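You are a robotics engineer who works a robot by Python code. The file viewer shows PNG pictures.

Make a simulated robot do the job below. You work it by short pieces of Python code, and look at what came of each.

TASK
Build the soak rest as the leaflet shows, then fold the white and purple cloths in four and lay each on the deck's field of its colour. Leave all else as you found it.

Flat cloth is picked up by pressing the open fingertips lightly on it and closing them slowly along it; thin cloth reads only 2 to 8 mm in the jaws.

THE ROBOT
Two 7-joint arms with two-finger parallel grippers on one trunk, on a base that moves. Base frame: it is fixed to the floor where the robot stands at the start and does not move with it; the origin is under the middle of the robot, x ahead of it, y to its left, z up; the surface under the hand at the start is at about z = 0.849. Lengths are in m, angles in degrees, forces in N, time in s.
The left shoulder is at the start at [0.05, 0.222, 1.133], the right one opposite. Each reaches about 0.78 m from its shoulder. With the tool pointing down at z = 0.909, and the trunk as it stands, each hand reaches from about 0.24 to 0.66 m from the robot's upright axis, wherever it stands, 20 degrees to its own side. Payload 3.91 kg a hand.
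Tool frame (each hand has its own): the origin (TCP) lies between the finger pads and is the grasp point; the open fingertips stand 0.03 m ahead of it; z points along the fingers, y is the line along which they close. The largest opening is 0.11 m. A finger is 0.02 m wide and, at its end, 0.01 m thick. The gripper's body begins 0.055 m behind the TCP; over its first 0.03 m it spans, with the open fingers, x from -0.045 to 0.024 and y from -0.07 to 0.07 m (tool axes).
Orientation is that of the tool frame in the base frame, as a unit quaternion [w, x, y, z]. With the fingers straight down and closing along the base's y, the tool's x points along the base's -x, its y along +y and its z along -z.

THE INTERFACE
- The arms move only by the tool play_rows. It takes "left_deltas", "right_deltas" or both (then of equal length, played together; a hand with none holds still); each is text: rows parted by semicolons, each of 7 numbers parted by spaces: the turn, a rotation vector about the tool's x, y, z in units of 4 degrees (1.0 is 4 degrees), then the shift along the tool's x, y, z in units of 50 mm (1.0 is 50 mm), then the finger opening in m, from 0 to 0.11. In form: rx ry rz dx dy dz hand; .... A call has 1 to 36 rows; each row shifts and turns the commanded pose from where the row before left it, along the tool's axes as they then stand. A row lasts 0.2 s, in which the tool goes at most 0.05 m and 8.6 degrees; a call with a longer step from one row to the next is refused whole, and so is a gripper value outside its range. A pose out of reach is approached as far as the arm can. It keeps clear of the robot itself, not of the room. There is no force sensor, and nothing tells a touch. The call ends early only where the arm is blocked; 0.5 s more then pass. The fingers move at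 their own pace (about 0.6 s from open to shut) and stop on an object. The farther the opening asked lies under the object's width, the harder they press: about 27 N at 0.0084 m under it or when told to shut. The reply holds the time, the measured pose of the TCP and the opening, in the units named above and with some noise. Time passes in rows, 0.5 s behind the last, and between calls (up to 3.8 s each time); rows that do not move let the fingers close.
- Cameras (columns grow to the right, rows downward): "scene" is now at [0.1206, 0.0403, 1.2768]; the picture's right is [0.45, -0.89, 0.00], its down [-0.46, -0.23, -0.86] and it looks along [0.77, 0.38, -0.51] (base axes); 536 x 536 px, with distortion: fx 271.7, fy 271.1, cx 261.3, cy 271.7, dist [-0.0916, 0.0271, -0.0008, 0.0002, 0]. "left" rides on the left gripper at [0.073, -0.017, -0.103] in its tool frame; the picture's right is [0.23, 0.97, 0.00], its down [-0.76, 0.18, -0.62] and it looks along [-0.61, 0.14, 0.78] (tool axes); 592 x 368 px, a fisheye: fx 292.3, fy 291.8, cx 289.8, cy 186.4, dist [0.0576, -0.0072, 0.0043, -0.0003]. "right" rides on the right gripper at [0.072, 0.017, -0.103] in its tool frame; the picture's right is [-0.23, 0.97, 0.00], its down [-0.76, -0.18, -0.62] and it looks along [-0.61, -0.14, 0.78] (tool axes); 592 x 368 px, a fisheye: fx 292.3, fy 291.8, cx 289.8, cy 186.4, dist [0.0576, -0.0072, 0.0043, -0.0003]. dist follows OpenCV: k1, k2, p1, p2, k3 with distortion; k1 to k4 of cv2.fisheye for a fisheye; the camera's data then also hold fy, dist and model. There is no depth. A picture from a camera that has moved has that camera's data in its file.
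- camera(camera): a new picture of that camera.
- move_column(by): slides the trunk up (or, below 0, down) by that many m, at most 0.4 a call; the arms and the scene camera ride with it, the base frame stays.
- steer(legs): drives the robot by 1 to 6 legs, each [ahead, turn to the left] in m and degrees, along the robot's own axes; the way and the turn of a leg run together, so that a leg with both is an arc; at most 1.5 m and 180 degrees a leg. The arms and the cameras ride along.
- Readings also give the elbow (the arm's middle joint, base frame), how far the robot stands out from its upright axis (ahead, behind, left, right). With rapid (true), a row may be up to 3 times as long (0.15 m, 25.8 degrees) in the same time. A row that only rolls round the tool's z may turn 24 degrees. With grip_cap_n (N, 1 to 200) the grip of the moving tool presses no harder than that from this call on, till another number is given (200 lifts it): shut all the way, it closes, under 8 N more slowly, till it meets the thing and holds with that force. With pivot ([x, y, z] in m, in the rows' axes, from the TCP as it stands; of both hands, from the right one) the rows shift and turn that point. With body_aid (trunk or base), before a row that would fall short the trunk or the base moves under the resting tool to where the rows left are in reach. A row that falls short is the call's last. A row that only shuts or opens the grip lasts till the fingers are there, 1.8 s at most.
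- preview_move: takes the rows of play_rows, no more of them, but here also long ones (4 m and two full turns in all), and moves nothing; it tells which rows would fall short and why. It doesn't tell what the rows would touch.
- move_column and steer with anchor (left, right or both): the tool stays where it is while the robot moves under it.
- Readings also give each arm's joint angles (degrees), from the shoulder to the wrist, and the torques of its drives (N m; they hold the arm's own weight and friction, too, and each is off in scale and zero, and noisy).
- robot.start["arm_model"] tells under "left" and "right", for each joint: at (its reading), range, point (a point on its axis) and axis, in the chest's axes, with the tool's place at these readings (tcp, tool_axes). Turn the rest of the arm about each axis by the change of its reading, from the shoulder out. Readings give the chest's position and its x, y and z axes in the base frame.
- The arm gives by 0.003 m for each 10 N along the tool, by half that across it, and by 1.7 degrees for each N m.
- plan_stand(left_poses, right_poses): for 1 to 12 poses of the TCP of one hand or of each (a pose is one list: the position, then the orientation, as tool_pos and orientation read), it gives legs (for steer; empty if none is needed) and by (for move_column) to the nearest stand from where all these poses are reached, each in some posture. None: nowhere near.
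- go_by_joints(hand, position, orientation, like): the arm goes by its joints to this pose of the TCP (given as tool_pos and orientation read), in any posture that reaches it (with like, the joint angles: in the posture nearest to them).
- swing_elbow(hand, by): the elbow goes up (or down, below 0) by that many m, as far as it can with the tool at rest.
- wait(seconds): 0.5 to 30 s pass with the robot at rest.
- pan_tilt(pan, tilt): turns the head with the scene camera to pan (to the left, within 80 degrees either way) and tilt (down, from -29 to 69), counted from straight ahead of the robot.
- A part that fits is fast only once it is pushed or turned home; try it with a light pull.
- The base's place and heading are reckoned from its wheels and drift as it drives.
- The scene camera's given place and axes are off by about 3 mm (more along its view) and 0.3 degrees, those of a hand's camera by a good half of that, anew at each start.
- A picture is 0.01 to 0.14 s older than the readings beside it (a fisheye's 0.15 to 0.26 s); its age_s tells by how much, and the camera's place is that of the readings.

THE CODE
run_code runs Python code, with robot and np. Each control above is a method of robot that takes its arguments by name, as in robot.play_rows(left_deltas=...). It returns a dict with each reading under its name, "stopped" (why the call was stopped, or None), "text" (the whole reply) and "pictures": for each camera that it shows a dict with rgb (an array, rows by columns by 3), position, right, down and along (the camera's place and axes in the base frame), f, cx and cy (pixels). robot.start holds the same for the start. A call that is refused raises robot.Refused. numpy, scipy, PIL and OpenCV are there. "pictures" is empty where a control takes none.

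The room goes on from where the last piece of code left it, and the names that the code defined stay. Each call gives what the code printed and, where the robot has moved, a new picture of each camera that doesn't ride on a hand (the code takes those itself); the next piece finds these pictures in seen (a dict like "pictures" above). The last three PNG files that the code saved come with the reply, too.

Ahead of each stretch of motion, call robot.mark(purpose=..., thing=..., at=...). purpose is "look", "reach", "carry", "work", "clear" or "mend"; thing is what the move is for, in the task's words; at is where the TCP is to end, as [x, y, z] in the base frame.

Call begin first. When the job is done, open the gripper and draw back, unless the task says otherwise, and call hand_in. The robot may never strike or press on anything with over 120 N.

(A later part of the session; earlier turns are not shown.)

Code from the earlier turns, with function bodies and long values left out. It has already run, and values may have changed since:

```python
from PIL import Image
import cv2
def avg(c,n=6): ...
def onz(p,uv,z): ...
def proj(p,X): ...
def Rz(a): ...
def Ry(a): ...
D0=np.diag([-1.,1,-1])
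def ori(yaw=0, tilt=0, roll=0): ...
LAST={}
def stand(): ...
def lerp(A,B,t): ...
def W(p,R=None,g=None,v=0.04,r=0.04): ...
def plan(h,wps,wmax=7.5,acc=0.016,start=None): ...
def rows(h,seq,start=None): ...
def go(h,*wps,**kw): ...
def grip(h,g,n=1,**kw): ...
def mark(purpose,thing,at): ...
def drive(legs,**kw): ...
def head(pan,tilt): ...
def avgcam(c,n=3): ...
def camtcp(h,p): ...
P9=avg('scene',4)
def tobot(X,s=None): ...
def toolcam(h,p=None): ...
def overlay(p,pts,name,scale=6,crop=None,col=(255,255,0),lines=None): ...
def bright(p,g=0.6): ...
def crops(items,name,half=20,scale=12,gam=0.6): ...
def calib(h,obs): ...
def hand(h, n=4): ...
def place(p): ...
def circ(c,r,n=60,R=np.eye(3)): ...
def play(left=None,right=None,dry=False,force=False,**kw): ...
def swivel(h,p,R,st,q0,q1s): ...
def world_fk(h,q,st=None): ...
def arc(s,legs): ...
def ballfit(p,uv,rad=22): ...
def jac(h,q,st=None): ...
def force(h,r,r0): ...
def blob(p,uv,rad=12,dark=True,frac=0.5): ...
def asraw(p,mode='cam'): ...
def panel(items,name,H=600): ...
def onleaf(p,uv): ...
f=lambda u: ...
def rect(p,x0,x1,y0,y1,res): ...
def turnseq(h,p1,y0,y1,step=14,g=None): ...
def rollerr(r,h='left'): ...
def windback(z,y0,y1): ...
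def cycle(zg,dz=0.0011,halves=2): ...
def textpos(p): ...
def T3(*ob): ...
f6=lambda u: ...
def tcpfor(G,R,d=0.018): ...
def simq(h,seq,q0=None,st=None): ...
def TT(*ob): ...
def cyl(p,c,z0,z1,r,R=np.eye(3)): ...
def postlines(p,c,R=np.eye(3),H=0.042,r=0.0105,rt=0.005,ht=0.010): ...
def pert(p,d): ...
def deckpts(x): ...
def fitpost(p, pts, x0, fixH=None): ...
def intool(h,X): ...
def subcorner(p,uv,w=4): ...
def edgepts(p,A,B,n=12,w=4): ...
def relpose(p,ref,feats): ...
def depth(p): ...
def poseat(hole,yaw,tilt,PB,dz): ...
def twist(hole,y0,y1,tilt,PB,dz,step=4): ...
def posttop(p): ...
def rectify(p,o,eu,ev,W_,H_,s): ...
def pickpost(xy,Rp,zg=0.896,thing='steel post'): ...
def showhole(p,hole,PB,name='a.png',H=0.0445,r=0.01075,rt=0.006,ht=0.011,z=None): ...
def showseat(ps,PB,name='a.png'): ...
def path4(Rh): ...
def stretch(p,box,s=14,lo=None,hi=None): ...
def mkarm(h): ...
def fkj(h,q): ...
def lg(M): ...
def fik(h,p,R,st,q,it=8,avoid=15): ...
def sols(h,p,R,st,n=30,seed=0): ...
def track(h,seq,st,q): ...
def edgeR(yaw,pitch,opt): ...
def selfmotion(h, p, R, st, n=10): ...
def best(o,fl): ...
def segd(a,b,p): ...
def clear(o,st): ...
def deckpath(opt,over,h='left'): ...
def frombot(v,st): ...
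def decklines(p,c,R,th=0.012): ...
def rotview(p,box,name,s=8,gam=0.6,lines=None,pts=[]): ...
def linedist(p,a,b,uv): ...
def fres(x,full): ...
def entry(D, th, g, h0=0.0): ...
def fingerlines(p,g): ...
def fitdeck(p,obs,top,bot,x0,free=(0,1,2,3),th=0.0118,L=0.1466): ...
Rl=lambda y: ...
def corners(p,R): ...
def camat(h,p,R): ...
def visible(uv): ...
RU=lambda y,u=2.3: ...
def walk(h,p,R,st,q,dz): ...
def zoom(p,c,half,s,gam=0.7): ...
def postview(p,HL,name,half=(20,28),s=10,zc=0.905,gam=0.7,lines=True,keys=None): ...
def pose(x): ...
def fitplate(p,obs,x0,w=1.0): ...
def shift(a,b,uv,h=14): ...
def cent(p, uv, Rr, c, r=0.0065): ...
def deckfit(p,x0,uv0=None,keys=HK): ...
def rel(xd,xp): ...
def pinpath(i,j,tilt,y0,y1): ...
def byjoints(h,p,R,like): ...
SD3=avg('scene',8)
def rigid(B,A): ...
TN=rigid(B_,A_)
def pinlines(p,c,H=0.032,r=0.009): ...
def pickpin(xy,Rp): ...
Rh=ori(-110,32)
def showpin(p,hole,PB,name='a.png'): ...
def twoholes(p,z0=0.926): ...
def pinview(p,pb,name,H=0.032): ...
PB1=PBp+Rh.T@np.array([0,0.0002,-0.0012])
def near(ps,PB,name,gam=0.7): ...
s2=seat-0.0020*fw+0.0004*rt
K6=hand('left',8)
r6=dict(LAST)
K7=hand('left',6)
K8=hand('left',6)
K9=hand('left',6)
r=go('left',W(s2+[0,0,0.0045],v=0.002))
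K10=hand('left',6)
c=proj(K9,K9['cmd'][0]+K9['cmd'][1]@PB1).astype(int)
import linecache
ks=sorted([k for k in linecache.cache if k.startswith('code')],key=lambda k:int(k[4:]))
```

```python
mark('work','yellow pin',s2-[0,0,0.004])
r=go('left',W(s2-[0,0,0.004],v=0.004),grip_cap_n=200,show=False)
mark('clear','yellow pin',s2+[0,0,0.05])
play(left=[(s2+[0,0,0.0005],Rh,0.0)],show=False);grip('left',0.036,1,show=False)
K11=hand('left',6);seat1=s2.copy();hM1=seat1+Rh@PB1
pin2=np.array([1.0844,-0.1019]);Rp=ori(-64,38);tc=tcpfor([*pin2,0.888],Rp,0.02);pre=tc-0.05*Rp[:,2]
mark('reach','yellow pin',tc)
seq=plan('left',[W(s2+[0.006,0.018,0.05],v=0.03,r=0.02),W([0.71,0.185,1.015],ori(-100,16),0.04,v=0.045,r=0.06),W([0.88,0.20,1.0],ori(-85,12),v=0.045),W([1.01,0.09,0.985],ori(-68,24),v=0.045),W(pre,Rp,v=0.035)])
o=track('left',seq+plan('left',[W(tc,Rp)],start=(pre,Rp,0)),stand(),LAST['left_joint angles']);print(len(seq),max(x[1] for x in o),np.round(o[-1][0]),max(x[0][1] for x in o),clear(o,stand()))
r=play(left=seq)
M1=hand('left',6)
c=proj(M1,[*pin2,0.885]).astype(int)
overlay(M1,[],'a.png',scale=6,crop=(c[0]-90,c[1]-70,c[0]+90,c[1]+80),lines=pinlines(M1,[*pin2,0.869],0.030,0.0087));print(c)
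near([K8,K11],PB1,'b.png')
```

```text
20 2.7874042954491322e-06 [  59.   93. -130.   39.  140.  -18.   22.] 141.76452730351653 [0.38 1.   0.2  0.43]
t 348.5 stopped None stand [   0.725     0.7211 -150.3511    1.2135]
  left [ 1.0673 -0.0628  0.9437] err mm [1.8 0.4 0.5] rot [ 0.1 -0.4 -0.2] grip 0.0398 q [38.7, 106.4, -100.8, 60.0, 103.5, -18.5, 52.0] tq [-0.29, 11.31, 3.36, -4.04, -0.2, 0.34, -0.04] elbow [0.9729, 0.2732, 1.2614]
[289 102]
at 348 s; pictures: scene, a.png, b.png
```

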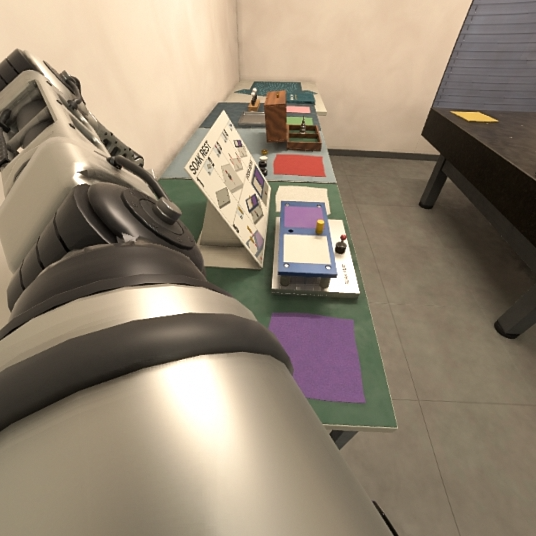

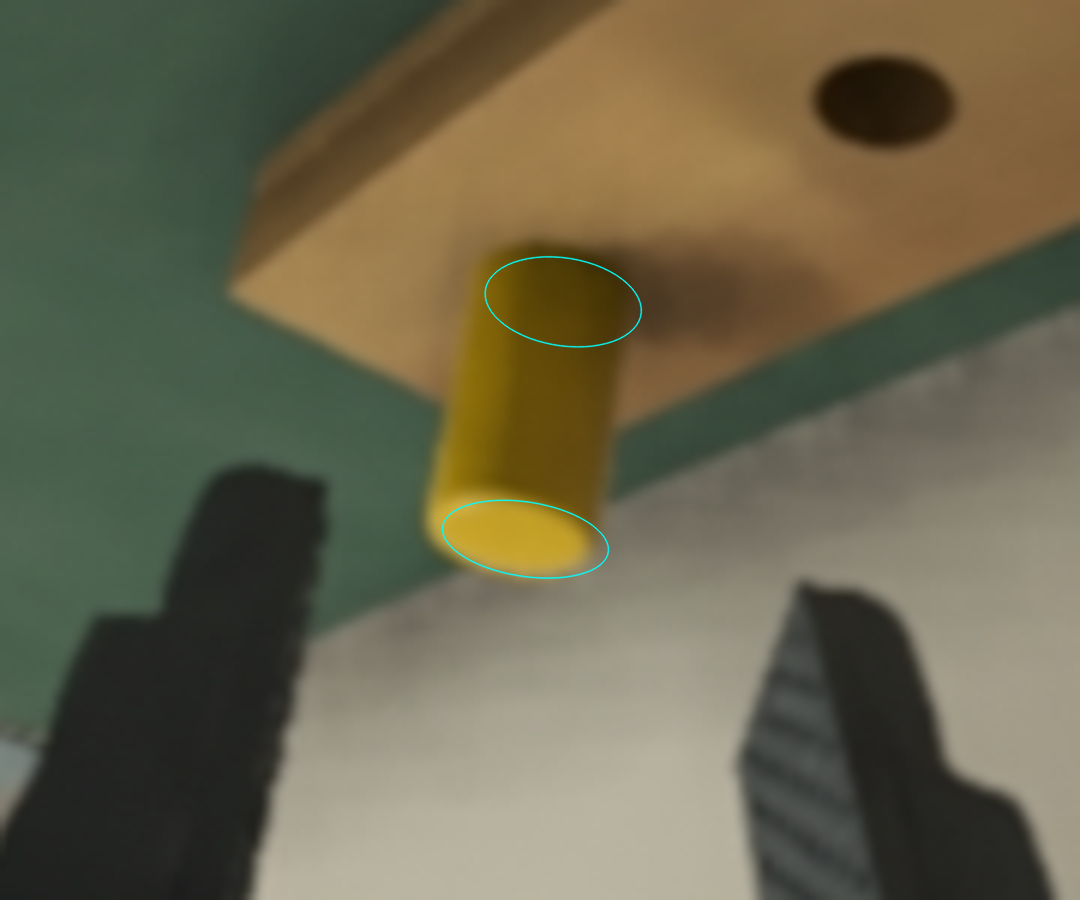

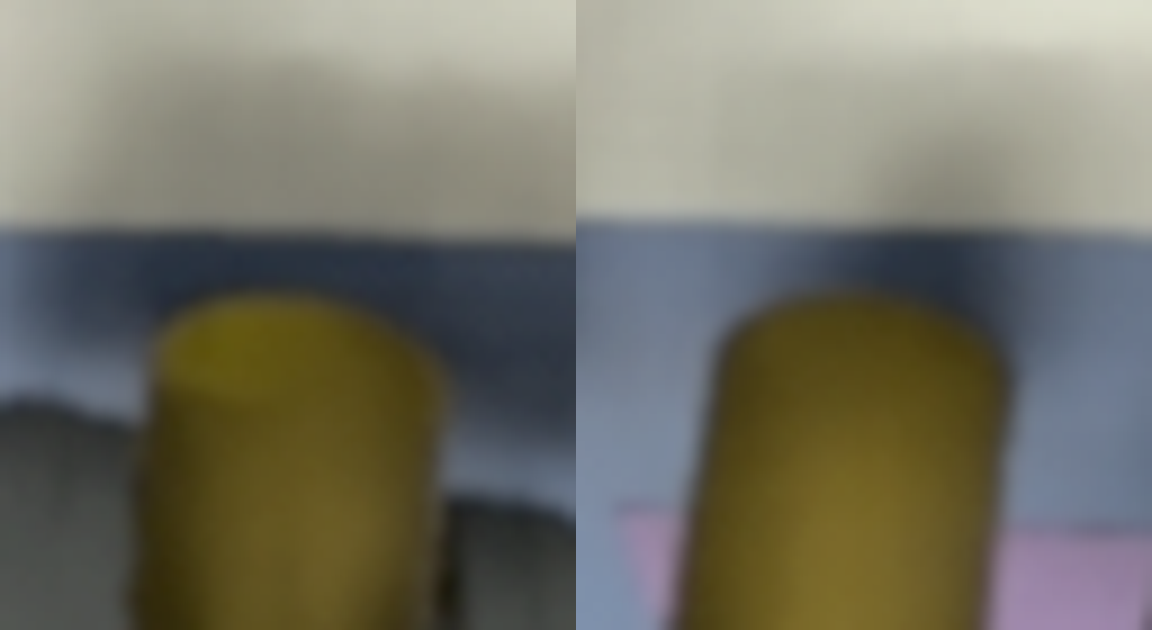

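```python
pin2=onz(M1,proj(M1,[*pin2,0.869])+np.array([-10,-11])/6,0.869)[:2];print(pin2)
tc,PBp2,r=pickpin(pin2,Rp);M2=hand('left',4);epick=np.array(r['left_tool_pos'])-tc
assert 0.014<r['left_grip_width']<0.021
hM=hM1+np.array([0.0699,-0.0029,0]);Rh=ori(-108,38);seat=hM-Rh@PBp2
mark('carry','yellow pin',seat)
wps=[W(tc+[0,0,0.022],v=0.012,r=0.005),W(tc+[-0.012,0.03,0.065],v=0.03,r=0.02),W([1.01,0.10,0.995],ori(-68,22),v=0.045),W([0.88,0.20,1.005],ori(-85,12),v=0.045),W([0.72,0.185,1.015],ori(-100,20),v=0.045,r=0.06),W(seat+[0.005,0.015,0.055],Rh,v=0.04,r=0.02),W(seat+[0,0,0.03],Rh,v=0.02)]
seq=plan('left',wps);o=track('left',seq,stand(),LAST['left_joint angles']);print(len(seq),max(x[1] for x in o),np.round(o[-1][0]),max(x[0][1] for x in o),clear(o,stand()),np.abs(np.diff([x[0] for x in o],axis=0)).max())
rh=play(left=seq)
M3=hand('left',8)
hh=showpin(M3,hM,PBp2)
Image.fromarray(M3['rgb']).resize((1184,736),Image.BICUBIC).save('b.png')
```

```text
[ 1.0824 -0.101 ]
t 350.3 stopped None stand [   0.7251    0.721  -150.3511    1.2135]
  left [ 1.0776 -0.0899  0.9029] err mm [ 0.6  0.  -0.9] rot [ 0.2 -0.2  0.1] grip 0.0166 q [53.4, 92.4, -125.7, 38.2, 142.0, -18.3, 21.4] tq [0.36, 9.36, 1.52, -5.19, -0.17, 0.45, 0.02] elbow [0.9439, 0.2444, 1.203]
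20 2.0608310644195794e-07 [ 15. 101. -38. 117.  47. -56.  86.] 142.76494700375844 [0.38 1.01 0.21 0.42] 15.237137044682626
t 354.7 stopped None stand [   0.7253    0.7228 -150.3511    1.2147]
  left [0.641  0.0801 0.9897] err mm [ 0.7 -0.1 -1.5] rot [0.1 0.  0.2] grip 0.0166 q [11.6, 101.8, -35.1, 116.8, 47.1, -54.4, 87.5] tq [3.82, 9.86, 7.75, -0.15, -0.75, 0.01, 0.03] elbow [0.9313, 0.2481, 1.2636]
hole [0.6354 0.069  0.9264] pin base [0.6365 0.0684 0.9564]
at 355 s; pictures: scene, a.png, b.png
```

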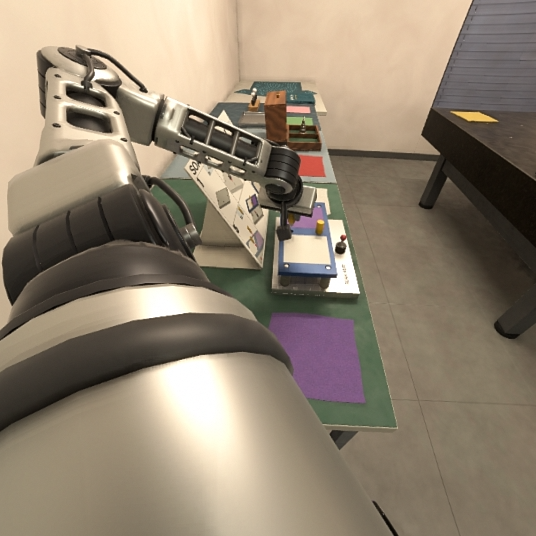

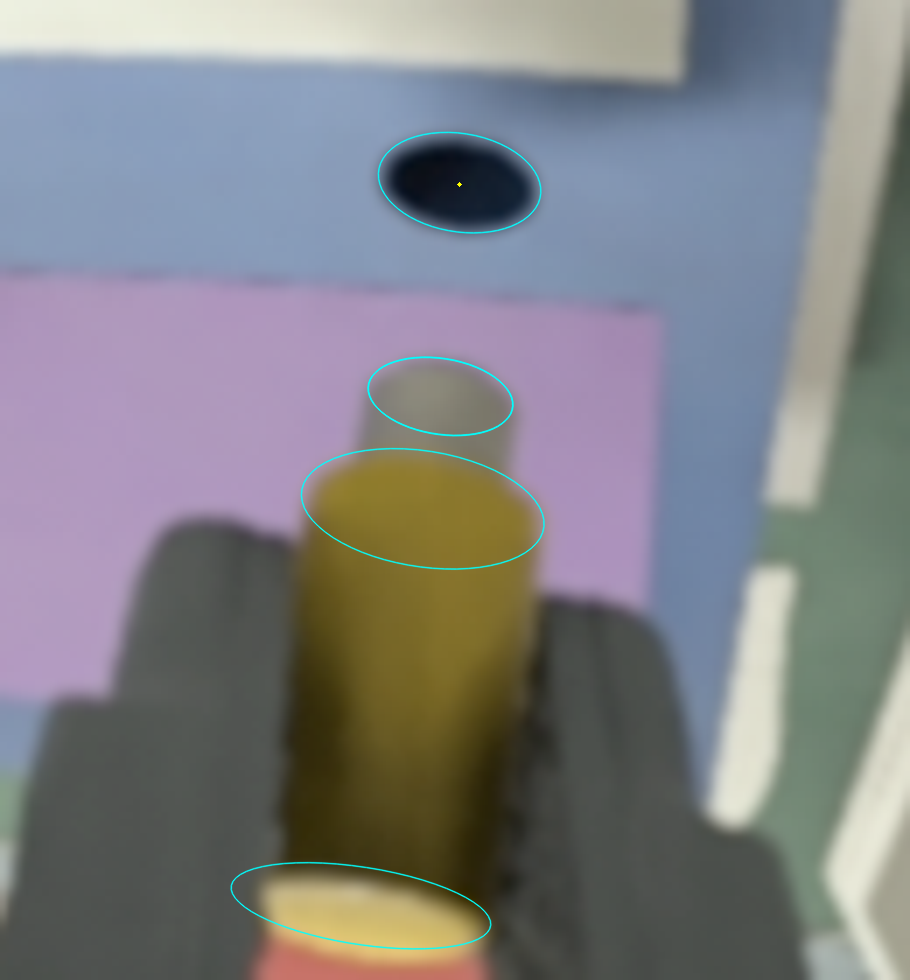

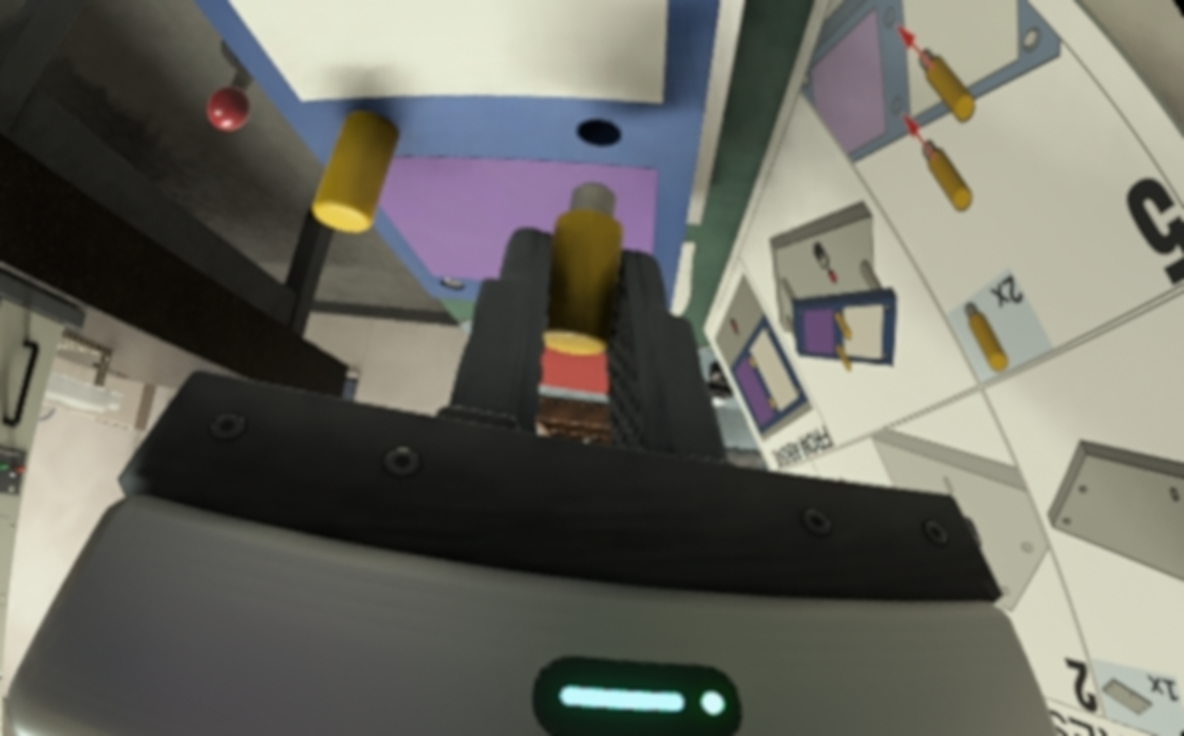

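```python
seat=np.array([0.6357,0.0706,0])-Rh@PBp2;seat[2]=0.9614
mark('carry','yellow pin',seat)
r=go('left',W(seat+[0,0,0.0140],v=0.006));r4=dict(r)
M4=hand('left',8);near([M3,M4],PBp2,'a.png');print('gap mm',(r['left_tool_pos'][2]-0.9614-0.0104)*1000)
```

```text
t 355.7 stopped None stand [   0.7253    0.7228 -150.3511    1.2147]
  left [0.6397 0.0823 0.9737] err mm [ 0.2 -0.  -1.7] rot [0.1 0.  0.2] grip 0.0166 q [10.7, 99.2, -35.8, 116.2, 43.9, -54.8, 88.7] tq [3.84, 9.18, 7.8, 0.33, -0.86, -0.02, 0.02] elbow [0.9262, 0.2417, 1.255]
gap mm 1.8999999999999782
at 356 s; pictures: scene, a.png
```

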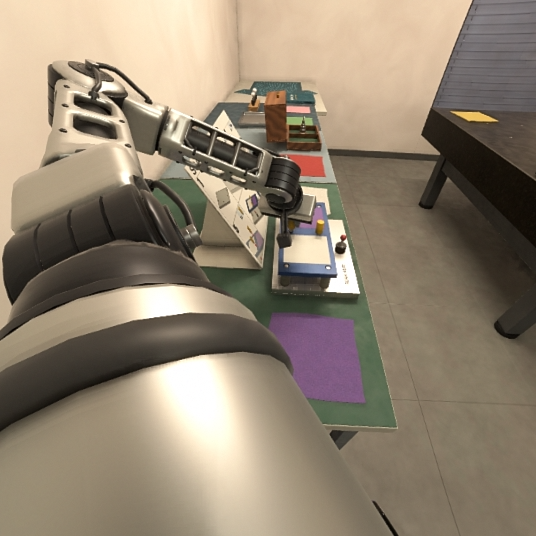

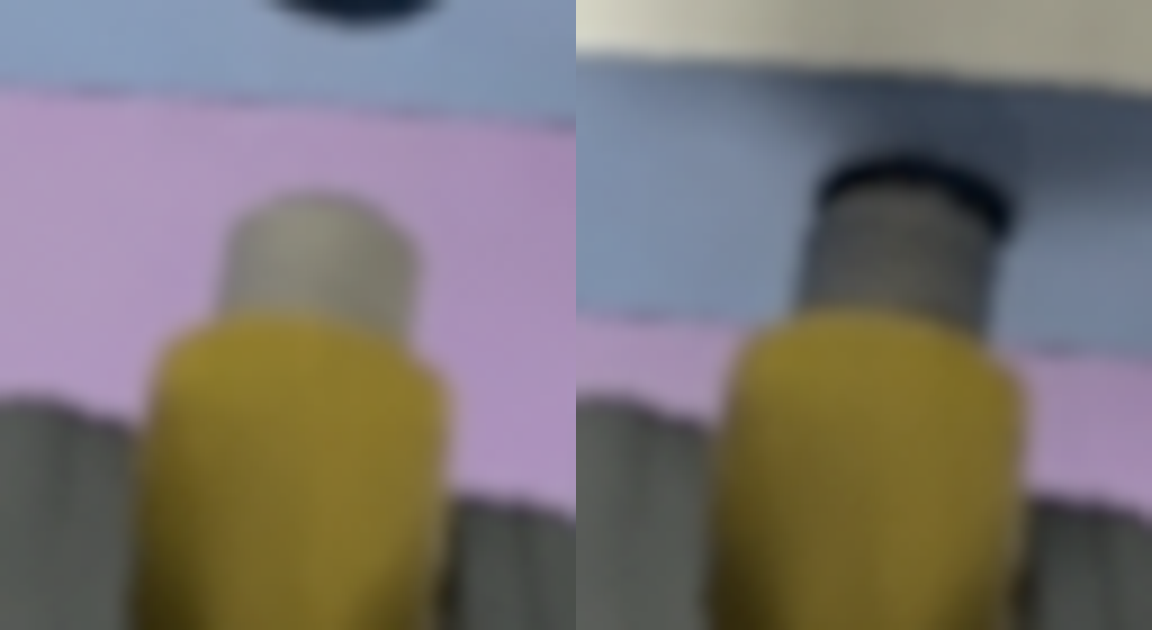

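```python
fw=np.array([np.cos(np.radians(-108)),np.sin(np.radians(-108)),0]);seat=seat+0.0004*fw+0.0003*Rh[:,1]
r=go('left',W(seat+[0,0,0.007],v=0.003));M5=hand('left',6);ps=[M4,M5]
if r['left_tool_pos'][2]<0.9614+0.0088:
    mark('work','yellow pin',seat-[0,0,0.006])
    r=go('left',W(seat-[0,0,0.0055],v=0.004));ps.append(hand('left',6))
near(ps,PBp2,'a.png')
```

```text
t 356.6 stopped None stand [   0.7253    0.7228 -150.3511    1.2147]
  left [0.6398 0.0809 0.9673] err mm [ 0.1 -0.9 -1.1] rot [0.1 0.  0.2] grip 0.0166 q [10.3, 98.3, -36.2, 115.6, 42.7, -54.5, 89.1] tq [3.78, 9.45, 7.41, 0.27, -0.47, 0.15, -0.04] elbow [0.9292, 0.2407, 1.2468]
t 357.6 stopped None stand [   0.7245    0.7224 -150.3432    1.2139]
  left [0.6411 0.0818 0.9617] err mm [ 1.4 -0.   5.8] rot [-0.8  0.2  0.1] grip 0.0166 q [9.9, 97.3, -36.8, 115.2, 40.6, -54.4, 90.1] tq [0.96, 5.24, 2.24, 1.11, 0.89, 0.25, 0.08] elbow [0.9283, 0.241, 1.2438]
at 358 s; pictures: scene, a.png
```

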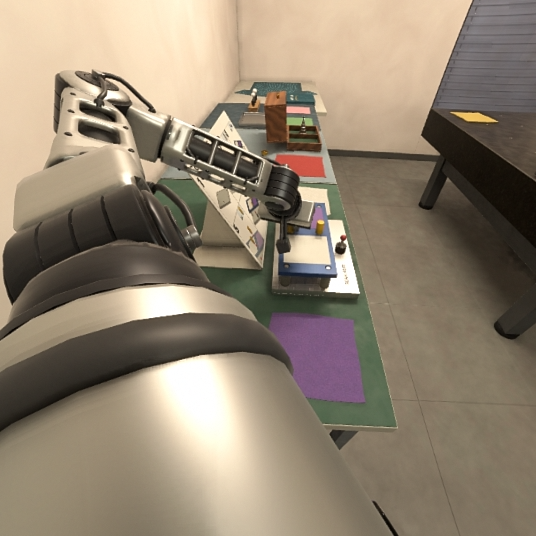

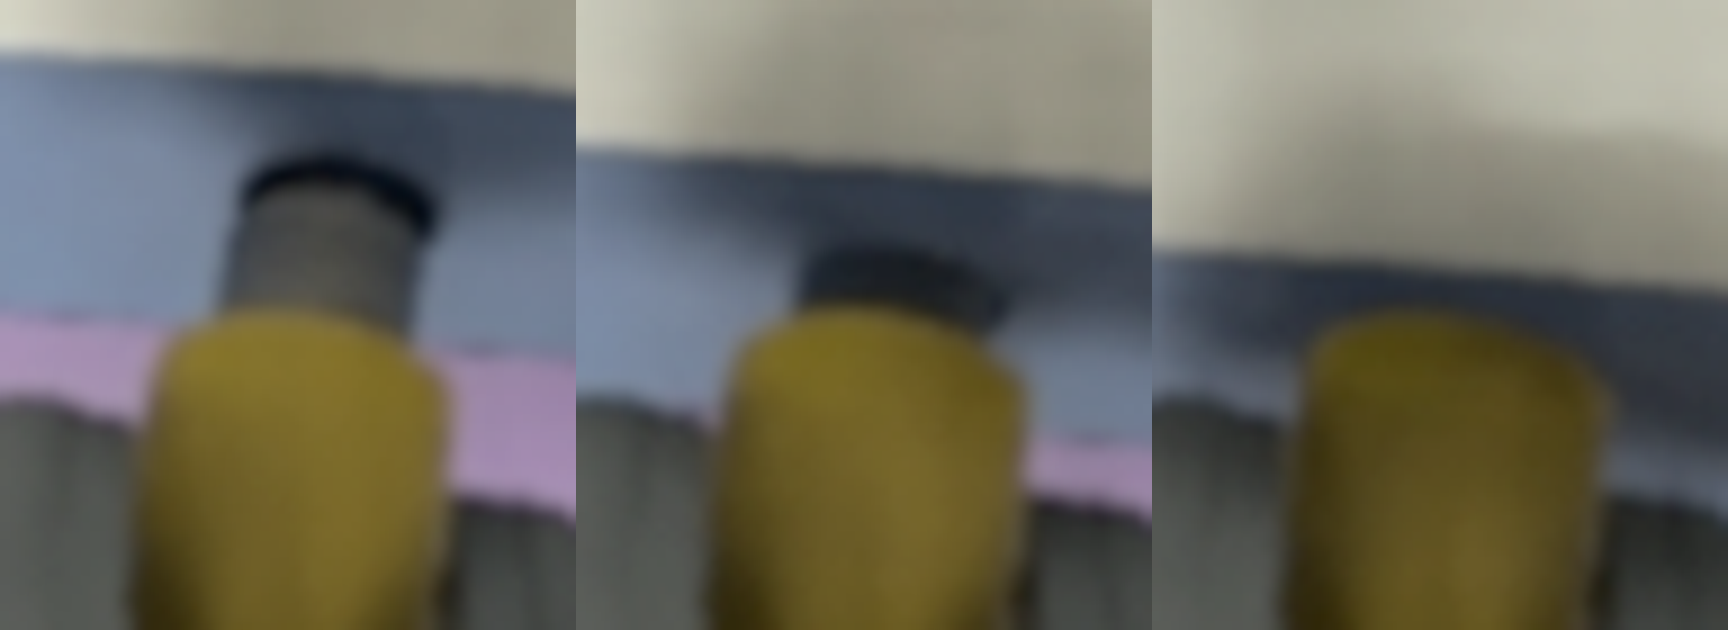

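```python
mark('clear','yellow pin',[0.62,0.2,1.04])
play(left=[(seat+[0,0,0.0005],Rh,0.0)],show=False);grip('left',0.04,1,show=False)
M7=hand('left',6)
r=go('left',W(seat+[0.005,0.018,0.05],v=0.025,r=0.02),W([0.60,0.25,1.05],ori(-125,12),v=0.04))
M8=hand('left',8);S6=avg('scene',8)
Image.fromarray(M8['rgb']).resize((1184,736),Image.BICUBIC).save('a.png');near([ps[-1],M7],PBp2,'b.png')
def clothR(yaw,lean,flip=False):
    # closing axis along the heading 'yaw'; lean>0 tips the wrist back toward the robot; camera to the left (right if flip)
    return Rz(yaw)@Ry(-lean)@Rz(90 if flip else -90)@D0
def foldpath(h,c,yaw,side,flip):
    e=Rz(yaw)@[1,0,0.];n=Rz(yaw)@[0,1,0.];P=lambda a,z,l:(np.array([c[0],c[1],0.849+z])+a*e+side*0.072*n-0.03*clothR(yaw,l,flip)[:,2],clothR(yaw,l,flip))
    return plan(h,[W(*P(0,0,0)),W(*P(0.04,0.09,0)),W(*P(0.0,0.075,15)),W(*P(-0.075,0.012,45)),W(*P(-0.11,0.05,45))],start=P(0,0.08,0)+(0,))
for z in (1.15,1.21):
  st=(0.08,0.41,-6,z)
  for h,side,flip,seeds in (('left',1,False,[[80,30,-70,80,90,-100,-20]]),('right',-1,True,[[80,30,-70,80,90,-100,20],[80,30,-70,80,-90,100,160]]),('right',-1,False,[[80,30,-70,80,-90,100,-20]])):
    seq=foldpath(h,(0.6,0.354),-6,side,flip)
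    for sd in seeds:
        s=fik(h,seq[0][0],seq[0][1],st,sd,it=25,avoid=5);o=track(h,seq,st,s[0]);Q=np.array([x[0] for x in o])
        print(z,h,flip,'err',round(max(x[1] for x in o),4),'min',np.round(Q.min(0)),'max',np.round(Q.max(0)),'elbow',np.round(tobot(o[0][2][3],st),2),np.round(tobot(o[-1][2][3],st),2))
```

```text
t 360.7 stopped None stand [   0.7246    0.7217 -150.3511    1.2141]
  left [0.5993 0.2495 1.0505] err mm [-0.7 -0.5  0.5] rot [ 0.  -0.5 -0. ] grip 0.0397 q [-11.5, 104.6, 9.8, 131.0, 88.1, -75.3, 70.6] tq [4.53, 6.62, 6.55, -1.17, -0.12, 0.09, -0.08] elbow [0.9014, 0.2359, 1.2874]
1.15 left False err 0.0 min [ 70.  13. -97.  62.  22. -99. -42.] max [ 83.  31. -78. 132.  79. -86.   9.] elbow [0.34 0.29 1.11] [0.3  0.36 1.06]
1.15 right True err 0.0 min [ 71.  13. -98.  62.  22. -98. -43.] max [ 83.  31. -78. 133.  79. -85.  10.] elbow [ 0.34 -0.29  1.11] [ 0.3  -0.36  1.07]
1.15 right True err 0.0247 min [  52.   13.  -83.   62. -163.   87.  137.] max [  83.   31.  -78.  133. -101.  104.  171.] elbow [ 0.34 -0.29  1.11] [ 0.26 -0.35  0.99]
1.15 right False err 0.0 min [  71.   13. -101.   62. -157.   86.  -43.] max [  83.   31.  -78.  132. -101.   97.   13.] elbow [ 0.34 -0.29  1.11] [ 0.31 -0.36  1.09]
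1.21 left False err 0.0 min [  63.   12. -101.   59.   12.  -93.  -44.] max [ 77.  30. -80. 126.  75. -80.  10.] elbow [0.33 0.29 1.14] [0.29 0.36 1.09]
1.21 right True err 0.0 min [  64.   13. -102.   60.   12.  -93.  -44.] max [ 78.  31. -81. 127.  76. -79.  10.] elbow [ 0.33 -0.29  1.14] [ 0.29 -0.36  1.09]
1.21 right True err 0.0673 min [  48.   13.  -86.   60. -163.   82.  136.] max [  77.   32.  -80.  128. -105.   95.  171.] elbow [ 0.33 -0.29  1.14] [ 0.25 -0.36  1.04]
1.21 right False err 0.0107 min [  65.   13. -113.   60. -163.   80.  -44.] max [  77.   30.  -80.  127. -105.   91.   21.] elbow [ 0.33 -0.29  1.14] [ 0.31 -0.34  1.14]
at 361 s; pictures: scene, a.png, b.png
```

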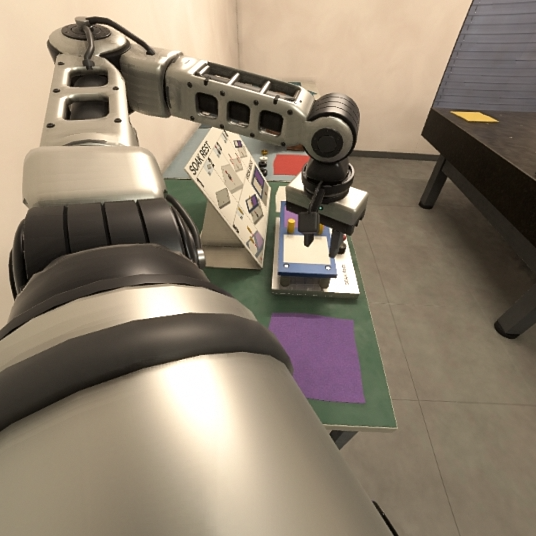

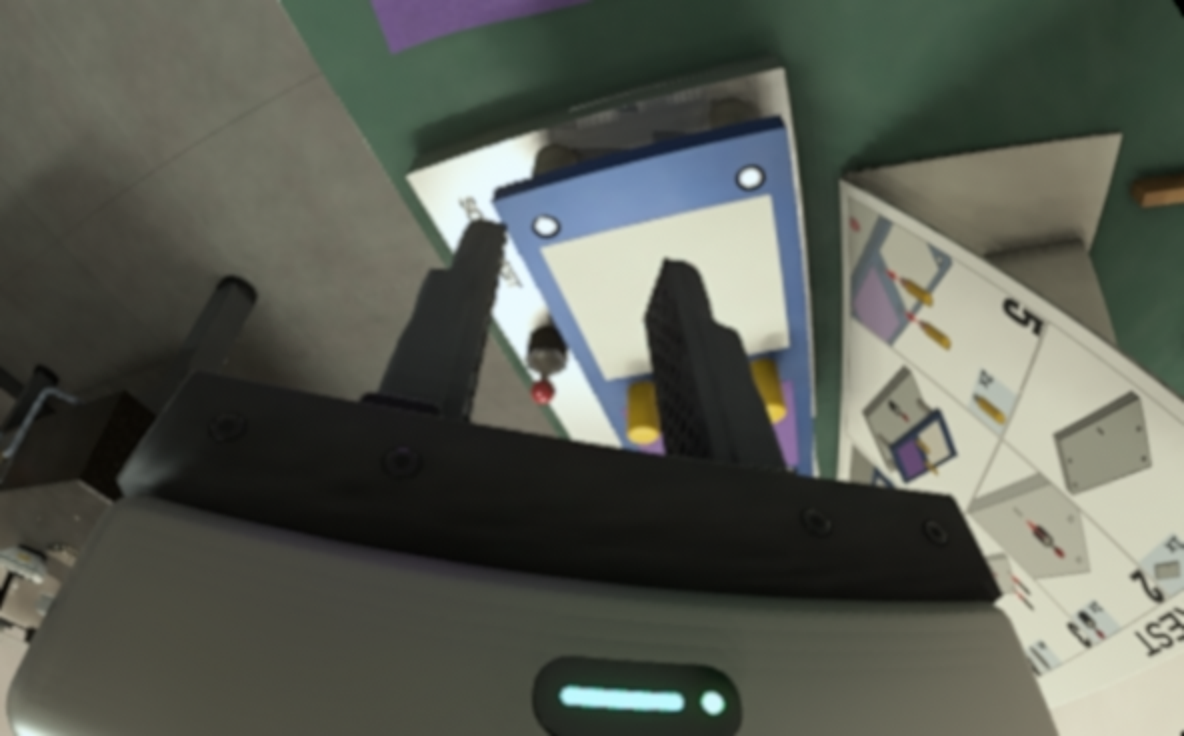

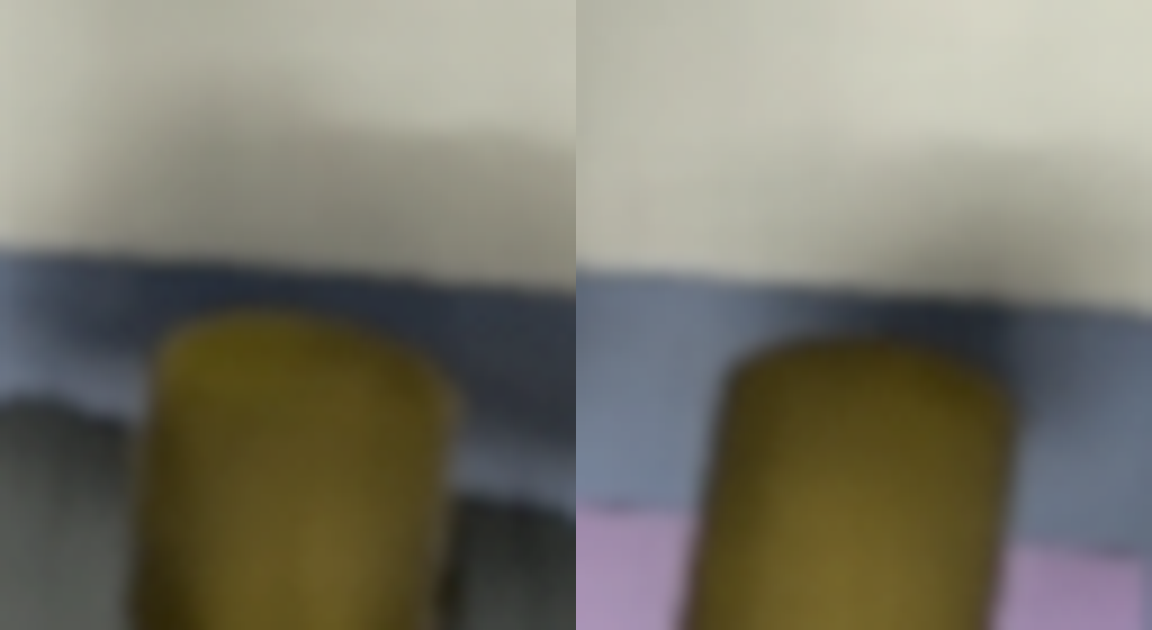

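```python
st=stand()
def jpath(h,qa,qb,st):
    F=[fkj(h,np.array(qa)+(np.array(qb)-qa)*t) for t in np.linspace(0,1,13)]
    X=np.array([frombot(f[0]+[0,0,st[3]],st) for f in F]);E=np.array([frombot(f[2][3]+[0,0,st[3]],st) for f in F])
    return X,E,max(segd(X[0],X[-1],x) for x in X)
TR={}
for h,sg in (('left',1),('right',-1)):
    p=frombot([0.46,sg*0.19,1.05],st);R=clothR(st[2],0,h=='right')
    q=fik(h,p,R,st,[75,40,-80,100,80,-95,-30],it=20,avoid=5)[0];TR[h]=(p,R,q)
    X,E,dv=jpath(h,LAST[h+'_joint angles'],q,st);print(h,np.round(q),round(dv,3));print(np.round(np.c_[X,E],2)[::2])
```

```text
left [  82.   43.  -75.   99.   86. -101.  -35.] 0.05
[[0.6  0.25 1.05 0.9  0.24 1.29]
 [0.61 0.23 1.04 0.92 0.24 1.24]
 [0.59 0.23 1.02 0.91 0.23 1.19]
 [0.55 0.25 1.   0.87 0.22 1.15]
 [0.5  0.28 1.01 0.81 0.22 1.13]
 [0.46 0.31 1.02 0.75 0.22 1.15]
 [0.42 0.33 1.05 0.68 0.23 1.19]]
right [  82.   43.  -75.   99.   86. -101.  -35.] 0.289
[[0.23 0.75 1.09 0.3  1.02 1.21]
 [0.3  0.62 1.14 0.3  1.01 1.21]
 [0.29 0.54 1.25 0.29 0.99 1.2 ]
 [0.2  0.52 1.3  0.29 0.98 1.2 ]
 [0.12 0.53 1.24 0.28 0.97 1.2 ]
 [0.13 0.58 1.11 0.28 0.95 1.19]
 [0.23 0.66 1.05 0.28 0.94 1.19]]
at 361 s; pictures: none, as the robot has not moved
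```

```python
mark('reach','purple cloth',TR['left'][0])
r=byjoints('left',*TR['left'])
mark('reach','purple cloth',TR['right'][0])
try:
    r=byjoints('right',*TR['right'])
except robot.Refused as e: print('refused',e)
x_,y_,h_=LAST['robot x, y, heading'];leg=TN([0.507,0.442]);print(leg,x_,y_,h_,TN([0.6,0.354]))
```

```text
t 364.4 stopped None stand [   0.725     0.7216 -150.3511    1.2143]
  left [0.4194 0.3285 1.0506] err mm [ 0.6 -0.5  0.6] rot [0.2 0.1 0.1] grip 0.0397 q [83.2, 43.2, -76.2, 98.8, 86.6, -99.7, -35.1] tq [9.05, -0.02, 8.14, 0.52, -0.07, 0.03, -0.06] elbow [0.6844, 0.2252, 1.195]
t 369.7 stopped None stand [   0.7237    0.7215 -150.3511    1.2144]
  right [0.2307 0.6581 1.0503] err mm [-0.1 -1.2  0.3] rot [ 0.1 -0.1  0.1] grip 0.1099 q [83.8, 42.8, -76.7, 98.5, 86.8, -99.7, -35.2] tq [10.38, -0.47, 4.4, -0.16, 0.03, -0.17, 0.04] elbow [0.2769, 0.9393, 1.1905]
[0.5127 0.4442] 0.7257 0.7225 -150.4 [0.6077 0.3584]
at 370 s; pictures: scene
```

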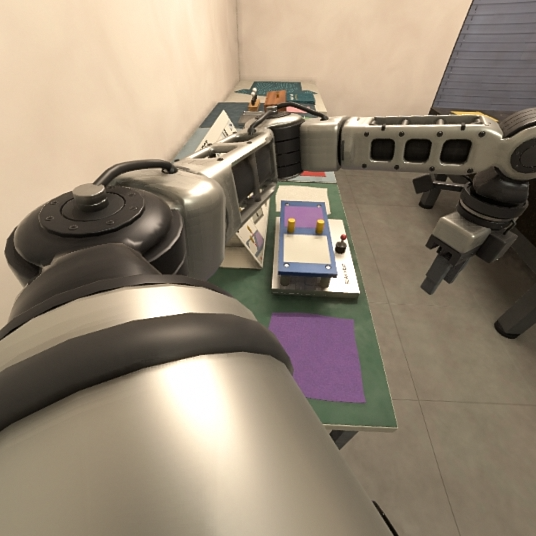

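```python
F1=np.array([0.0905,0.4128]);v=F1-[x_,y_];ch=np.degrees(np.arctan2(v[1],v[0]))%360;th=134
L=np.linalg.norm(v)/(2*np.sin(np.radians(th/2)))*np.radians(th)
legs=[[0,float(ch-th/2-h_%360)],[float(L),float(th)],[0,float(354-(ch+th/2))]];print(legs,arc((x_,y_,h_),legs))
mark('reach','purple cloth',[0.57,0.55,1.05])
r=drive(legs)
head(0,48)
SF=avg('scene',10)
Image.fromarray(SF['rgb']).resize((1072,1072),Image.BICUBIC).save('a.png')
CL=hand('left',6);CR=hand('right',6)
Image.fromarray(np.vstack([CL['rgb'],CR['rgb']])).resize((888,1104),Image.BICUBIC).save('b.png')
```

```text
[[0, -70.60785126337439], [0.8977333711786372, 134.0], [0, 81.00785126337439]] (np.float64(0.09050000000000014), np.float64(0.41280000000000006), -6.0)
t 382.2 stopped None stand [ 0.0949  0.4009 -6.1599  1.2123]
  left [0.5733 0.5429 1.0501] err mm [0. 0. 0.] rot [0. 0. 0.] grip 0.0397 q [83.2, 43.2, -75.9, 98.9, 86.6, -100.0, -35.1] tq [9.48, -0.43, 8.19, 0.68, -0.02, -0.02, -0.01] elbow [0.4213, 0.7837, 1.1916]
  right [0.5333 0.1651 1.0512] err mm [0. 0. 0.] rot [0. 0. 0.] grip 0.1099 q [83.8, 42.8, -76.5, 98.6, 86.8, -99.8, -35.2] tq [9.9, 0.69, 4.5, 0.47, 0.07, 0.0, 0.05] elbow [0.3324, -0.0371, 1.19]
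at 384 s; pictures: scene, a.png, b.png
```

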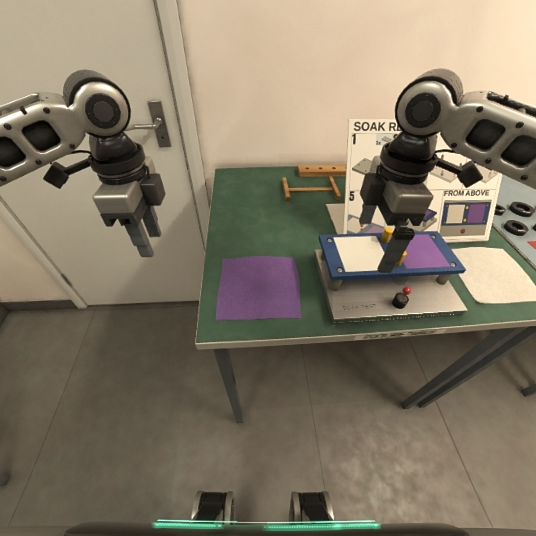

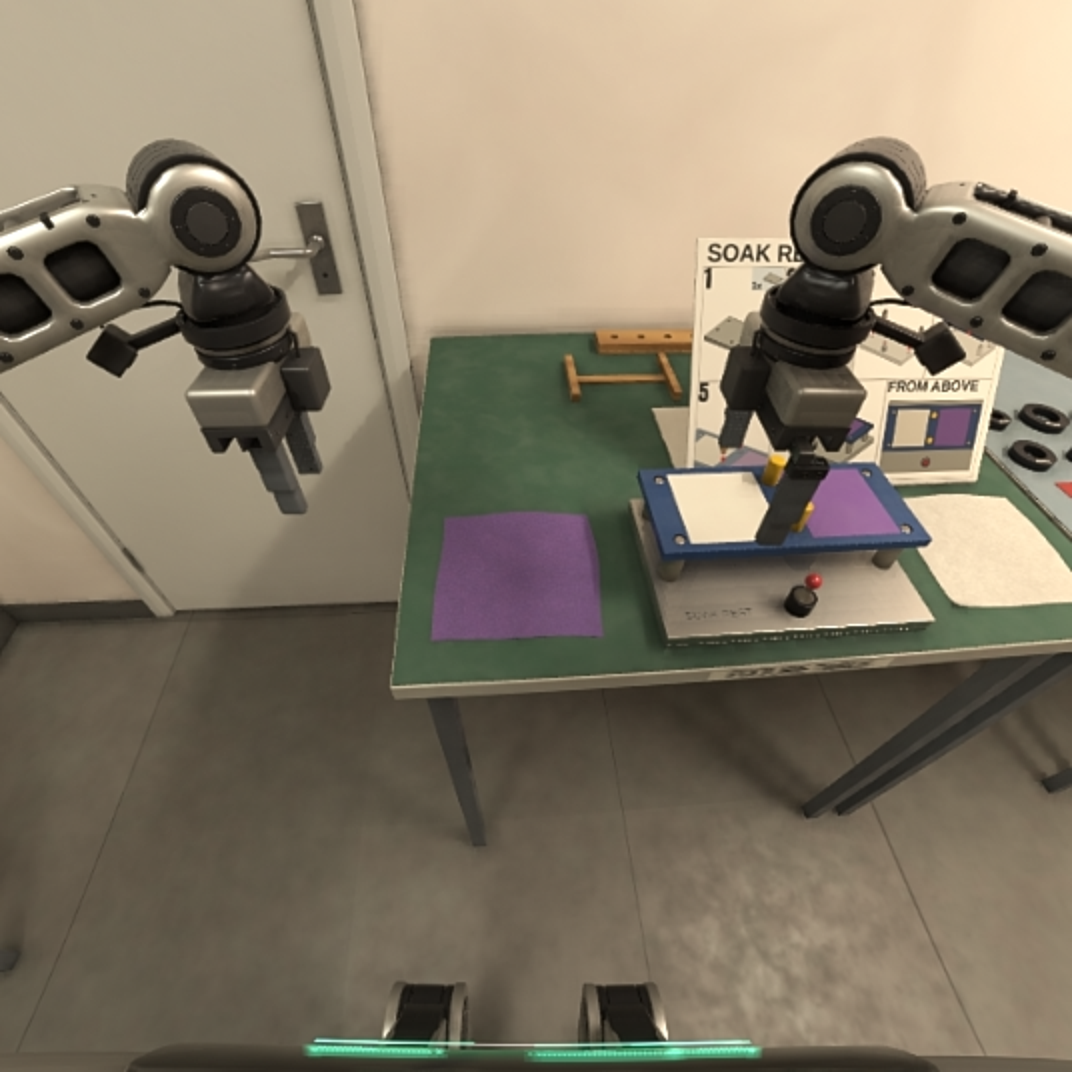

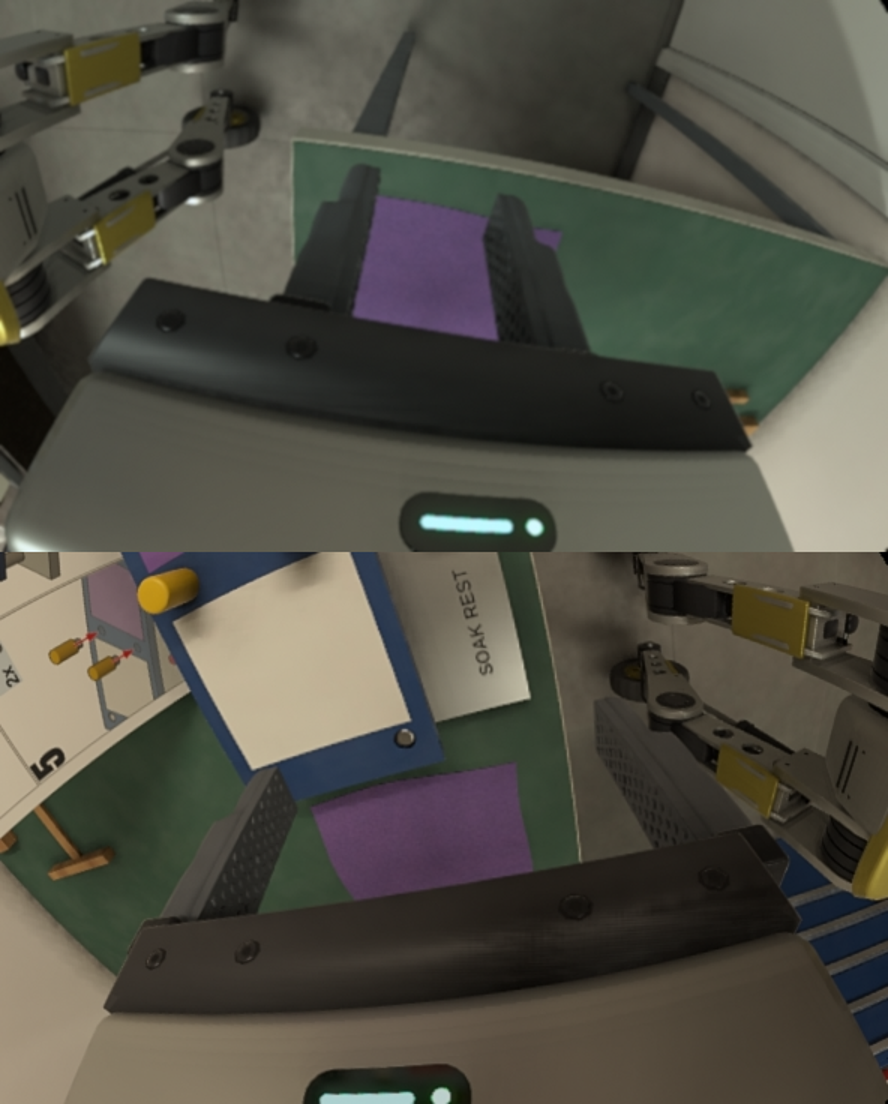

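```python
def topview(p,c,half=0.13,s=3000,z=0.851,yaw=0,grid=0.02,gam=0.8):
    e=Rz(yaw)@[1,0,0.];n=Rz(yaw)@[0,1,0.];o=np.array([c[0],c[1],z])+half*e+half*n
    im=rectify(p,o,-n,-e,2*half,2*half,s);im=(255*(im/255.)**gam).astype(np.uint8).copy()
    if grid:
        for a in np.arange(-int(half/grid),int(half/grid)+1)*grid:
            for b in np.arange(-int(half/grid),int(half/grid)+1)*grid:
                cv2.circle(im,(int(round((half-b)*s)),int(round((half-a)*s))),3 if (a==0 and b==0) else 1,(255,255,0),-1)
    return im
def cmask(im,kind):
    f=cv2.GaussianBlur(im,(0,0),2).astype(float)
    return (f[...,2]>f[...,1]*1.15)&(f[...,0]>f[...,1]*1.08) if kind=='p' else (f[...,0]>f[...,1]*0.97)&(f.mean(2)>125)
def outline(p,c,kind,yaw=0,z=0.851,half=0.13,s=2000):
    im=topview(p,c,half,s,z,yaw,0,1.0);m=cmask(im,kind).astype(np.uint8);n,lab=cv2.connectedComponents(m);k=lab[int(half*s),int(half*s)]
    if k==0:k=1+np.argmax(np.bincount(lab.ravel())[1:])
    cs=max(cv2.findContours((lab==k).astype(np.uint8),cv2.RETR_EXTERNAL,cv2.CHAIN_APPROX_NONE)[0],key=len)[:,0]
    X=np.array([c[0],c[1],z])+np.c_[half-cs[:,1]/s,half-cs[:,0]/s,0*cs[:,0]]@Rz(yaw).T
    yy,xx=np.nonzero(lab==k);cen=np.array([c[0],c[1],z])+Rz(yaw)@[half-yy.mean()/s,half-xx.mean()/s,0]
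    L=(X-cen)@Rz(yaw);C={nm:X[np.argmax(L[:,0]*a+L[:,1]*b)] for nm,(a,b) in dict(BL=(1,1),BR=(1,-1),FR=(-1,-1),FL=(-1,1)).items()}
    print('centre',np.round(cen,4),'area',round((lab==k).sum()/s/s*1e4,1),'cm2',{k:np.round(v[:2],3).tolist() for k,v in C.items()})
    print('  sides',[(a+b,round(np.linalg.norm(C[a]-C[b]),3),round(np.degrees(np.arctan2(*(C[b]-C[a])[[1,0]])),1)) for a,b in (('FL','BL'),('FR','BR'),('FR','FL'),('BR','BL'))])
    return cen,C,X
cP,CP,XP=outline(SF,(0.61,0.35),'p',-6)
Image.fromarray(np.hstack([topview(p,cP,s=2000,yaw=-6) for p in (SF,CL,CR)])).save('a.png')
Image.fromarray(np.hstack([topview(p,(0.6,0.354),s=2000,yaw=-6) for p in (SD3,S6)]+[topview(P9,(0.56,-0.23),s=2000,yaw=-6)])).save('b.png')
```

```text
centre [0.6045 0.3547 0.851 ] area 320.5 cm2 {'BL': [0.695, 0.434], 'BR': [0.681, 0.263], 'FR': [0.508, 0.278], 'FL': [0.523, 0.451]}
  sides [('FLBL', np.float64(0.173), np.float64(-5.5)), ('FRBR', np.float64(0.174), np.float64(-5.2)), ('FRFL', np.float64(0.173), np.float64(85.2)), ('BRBL', np.float64(0.172), np.float64(85.3))]
at 384 s; pictures: a.png, b.png
```

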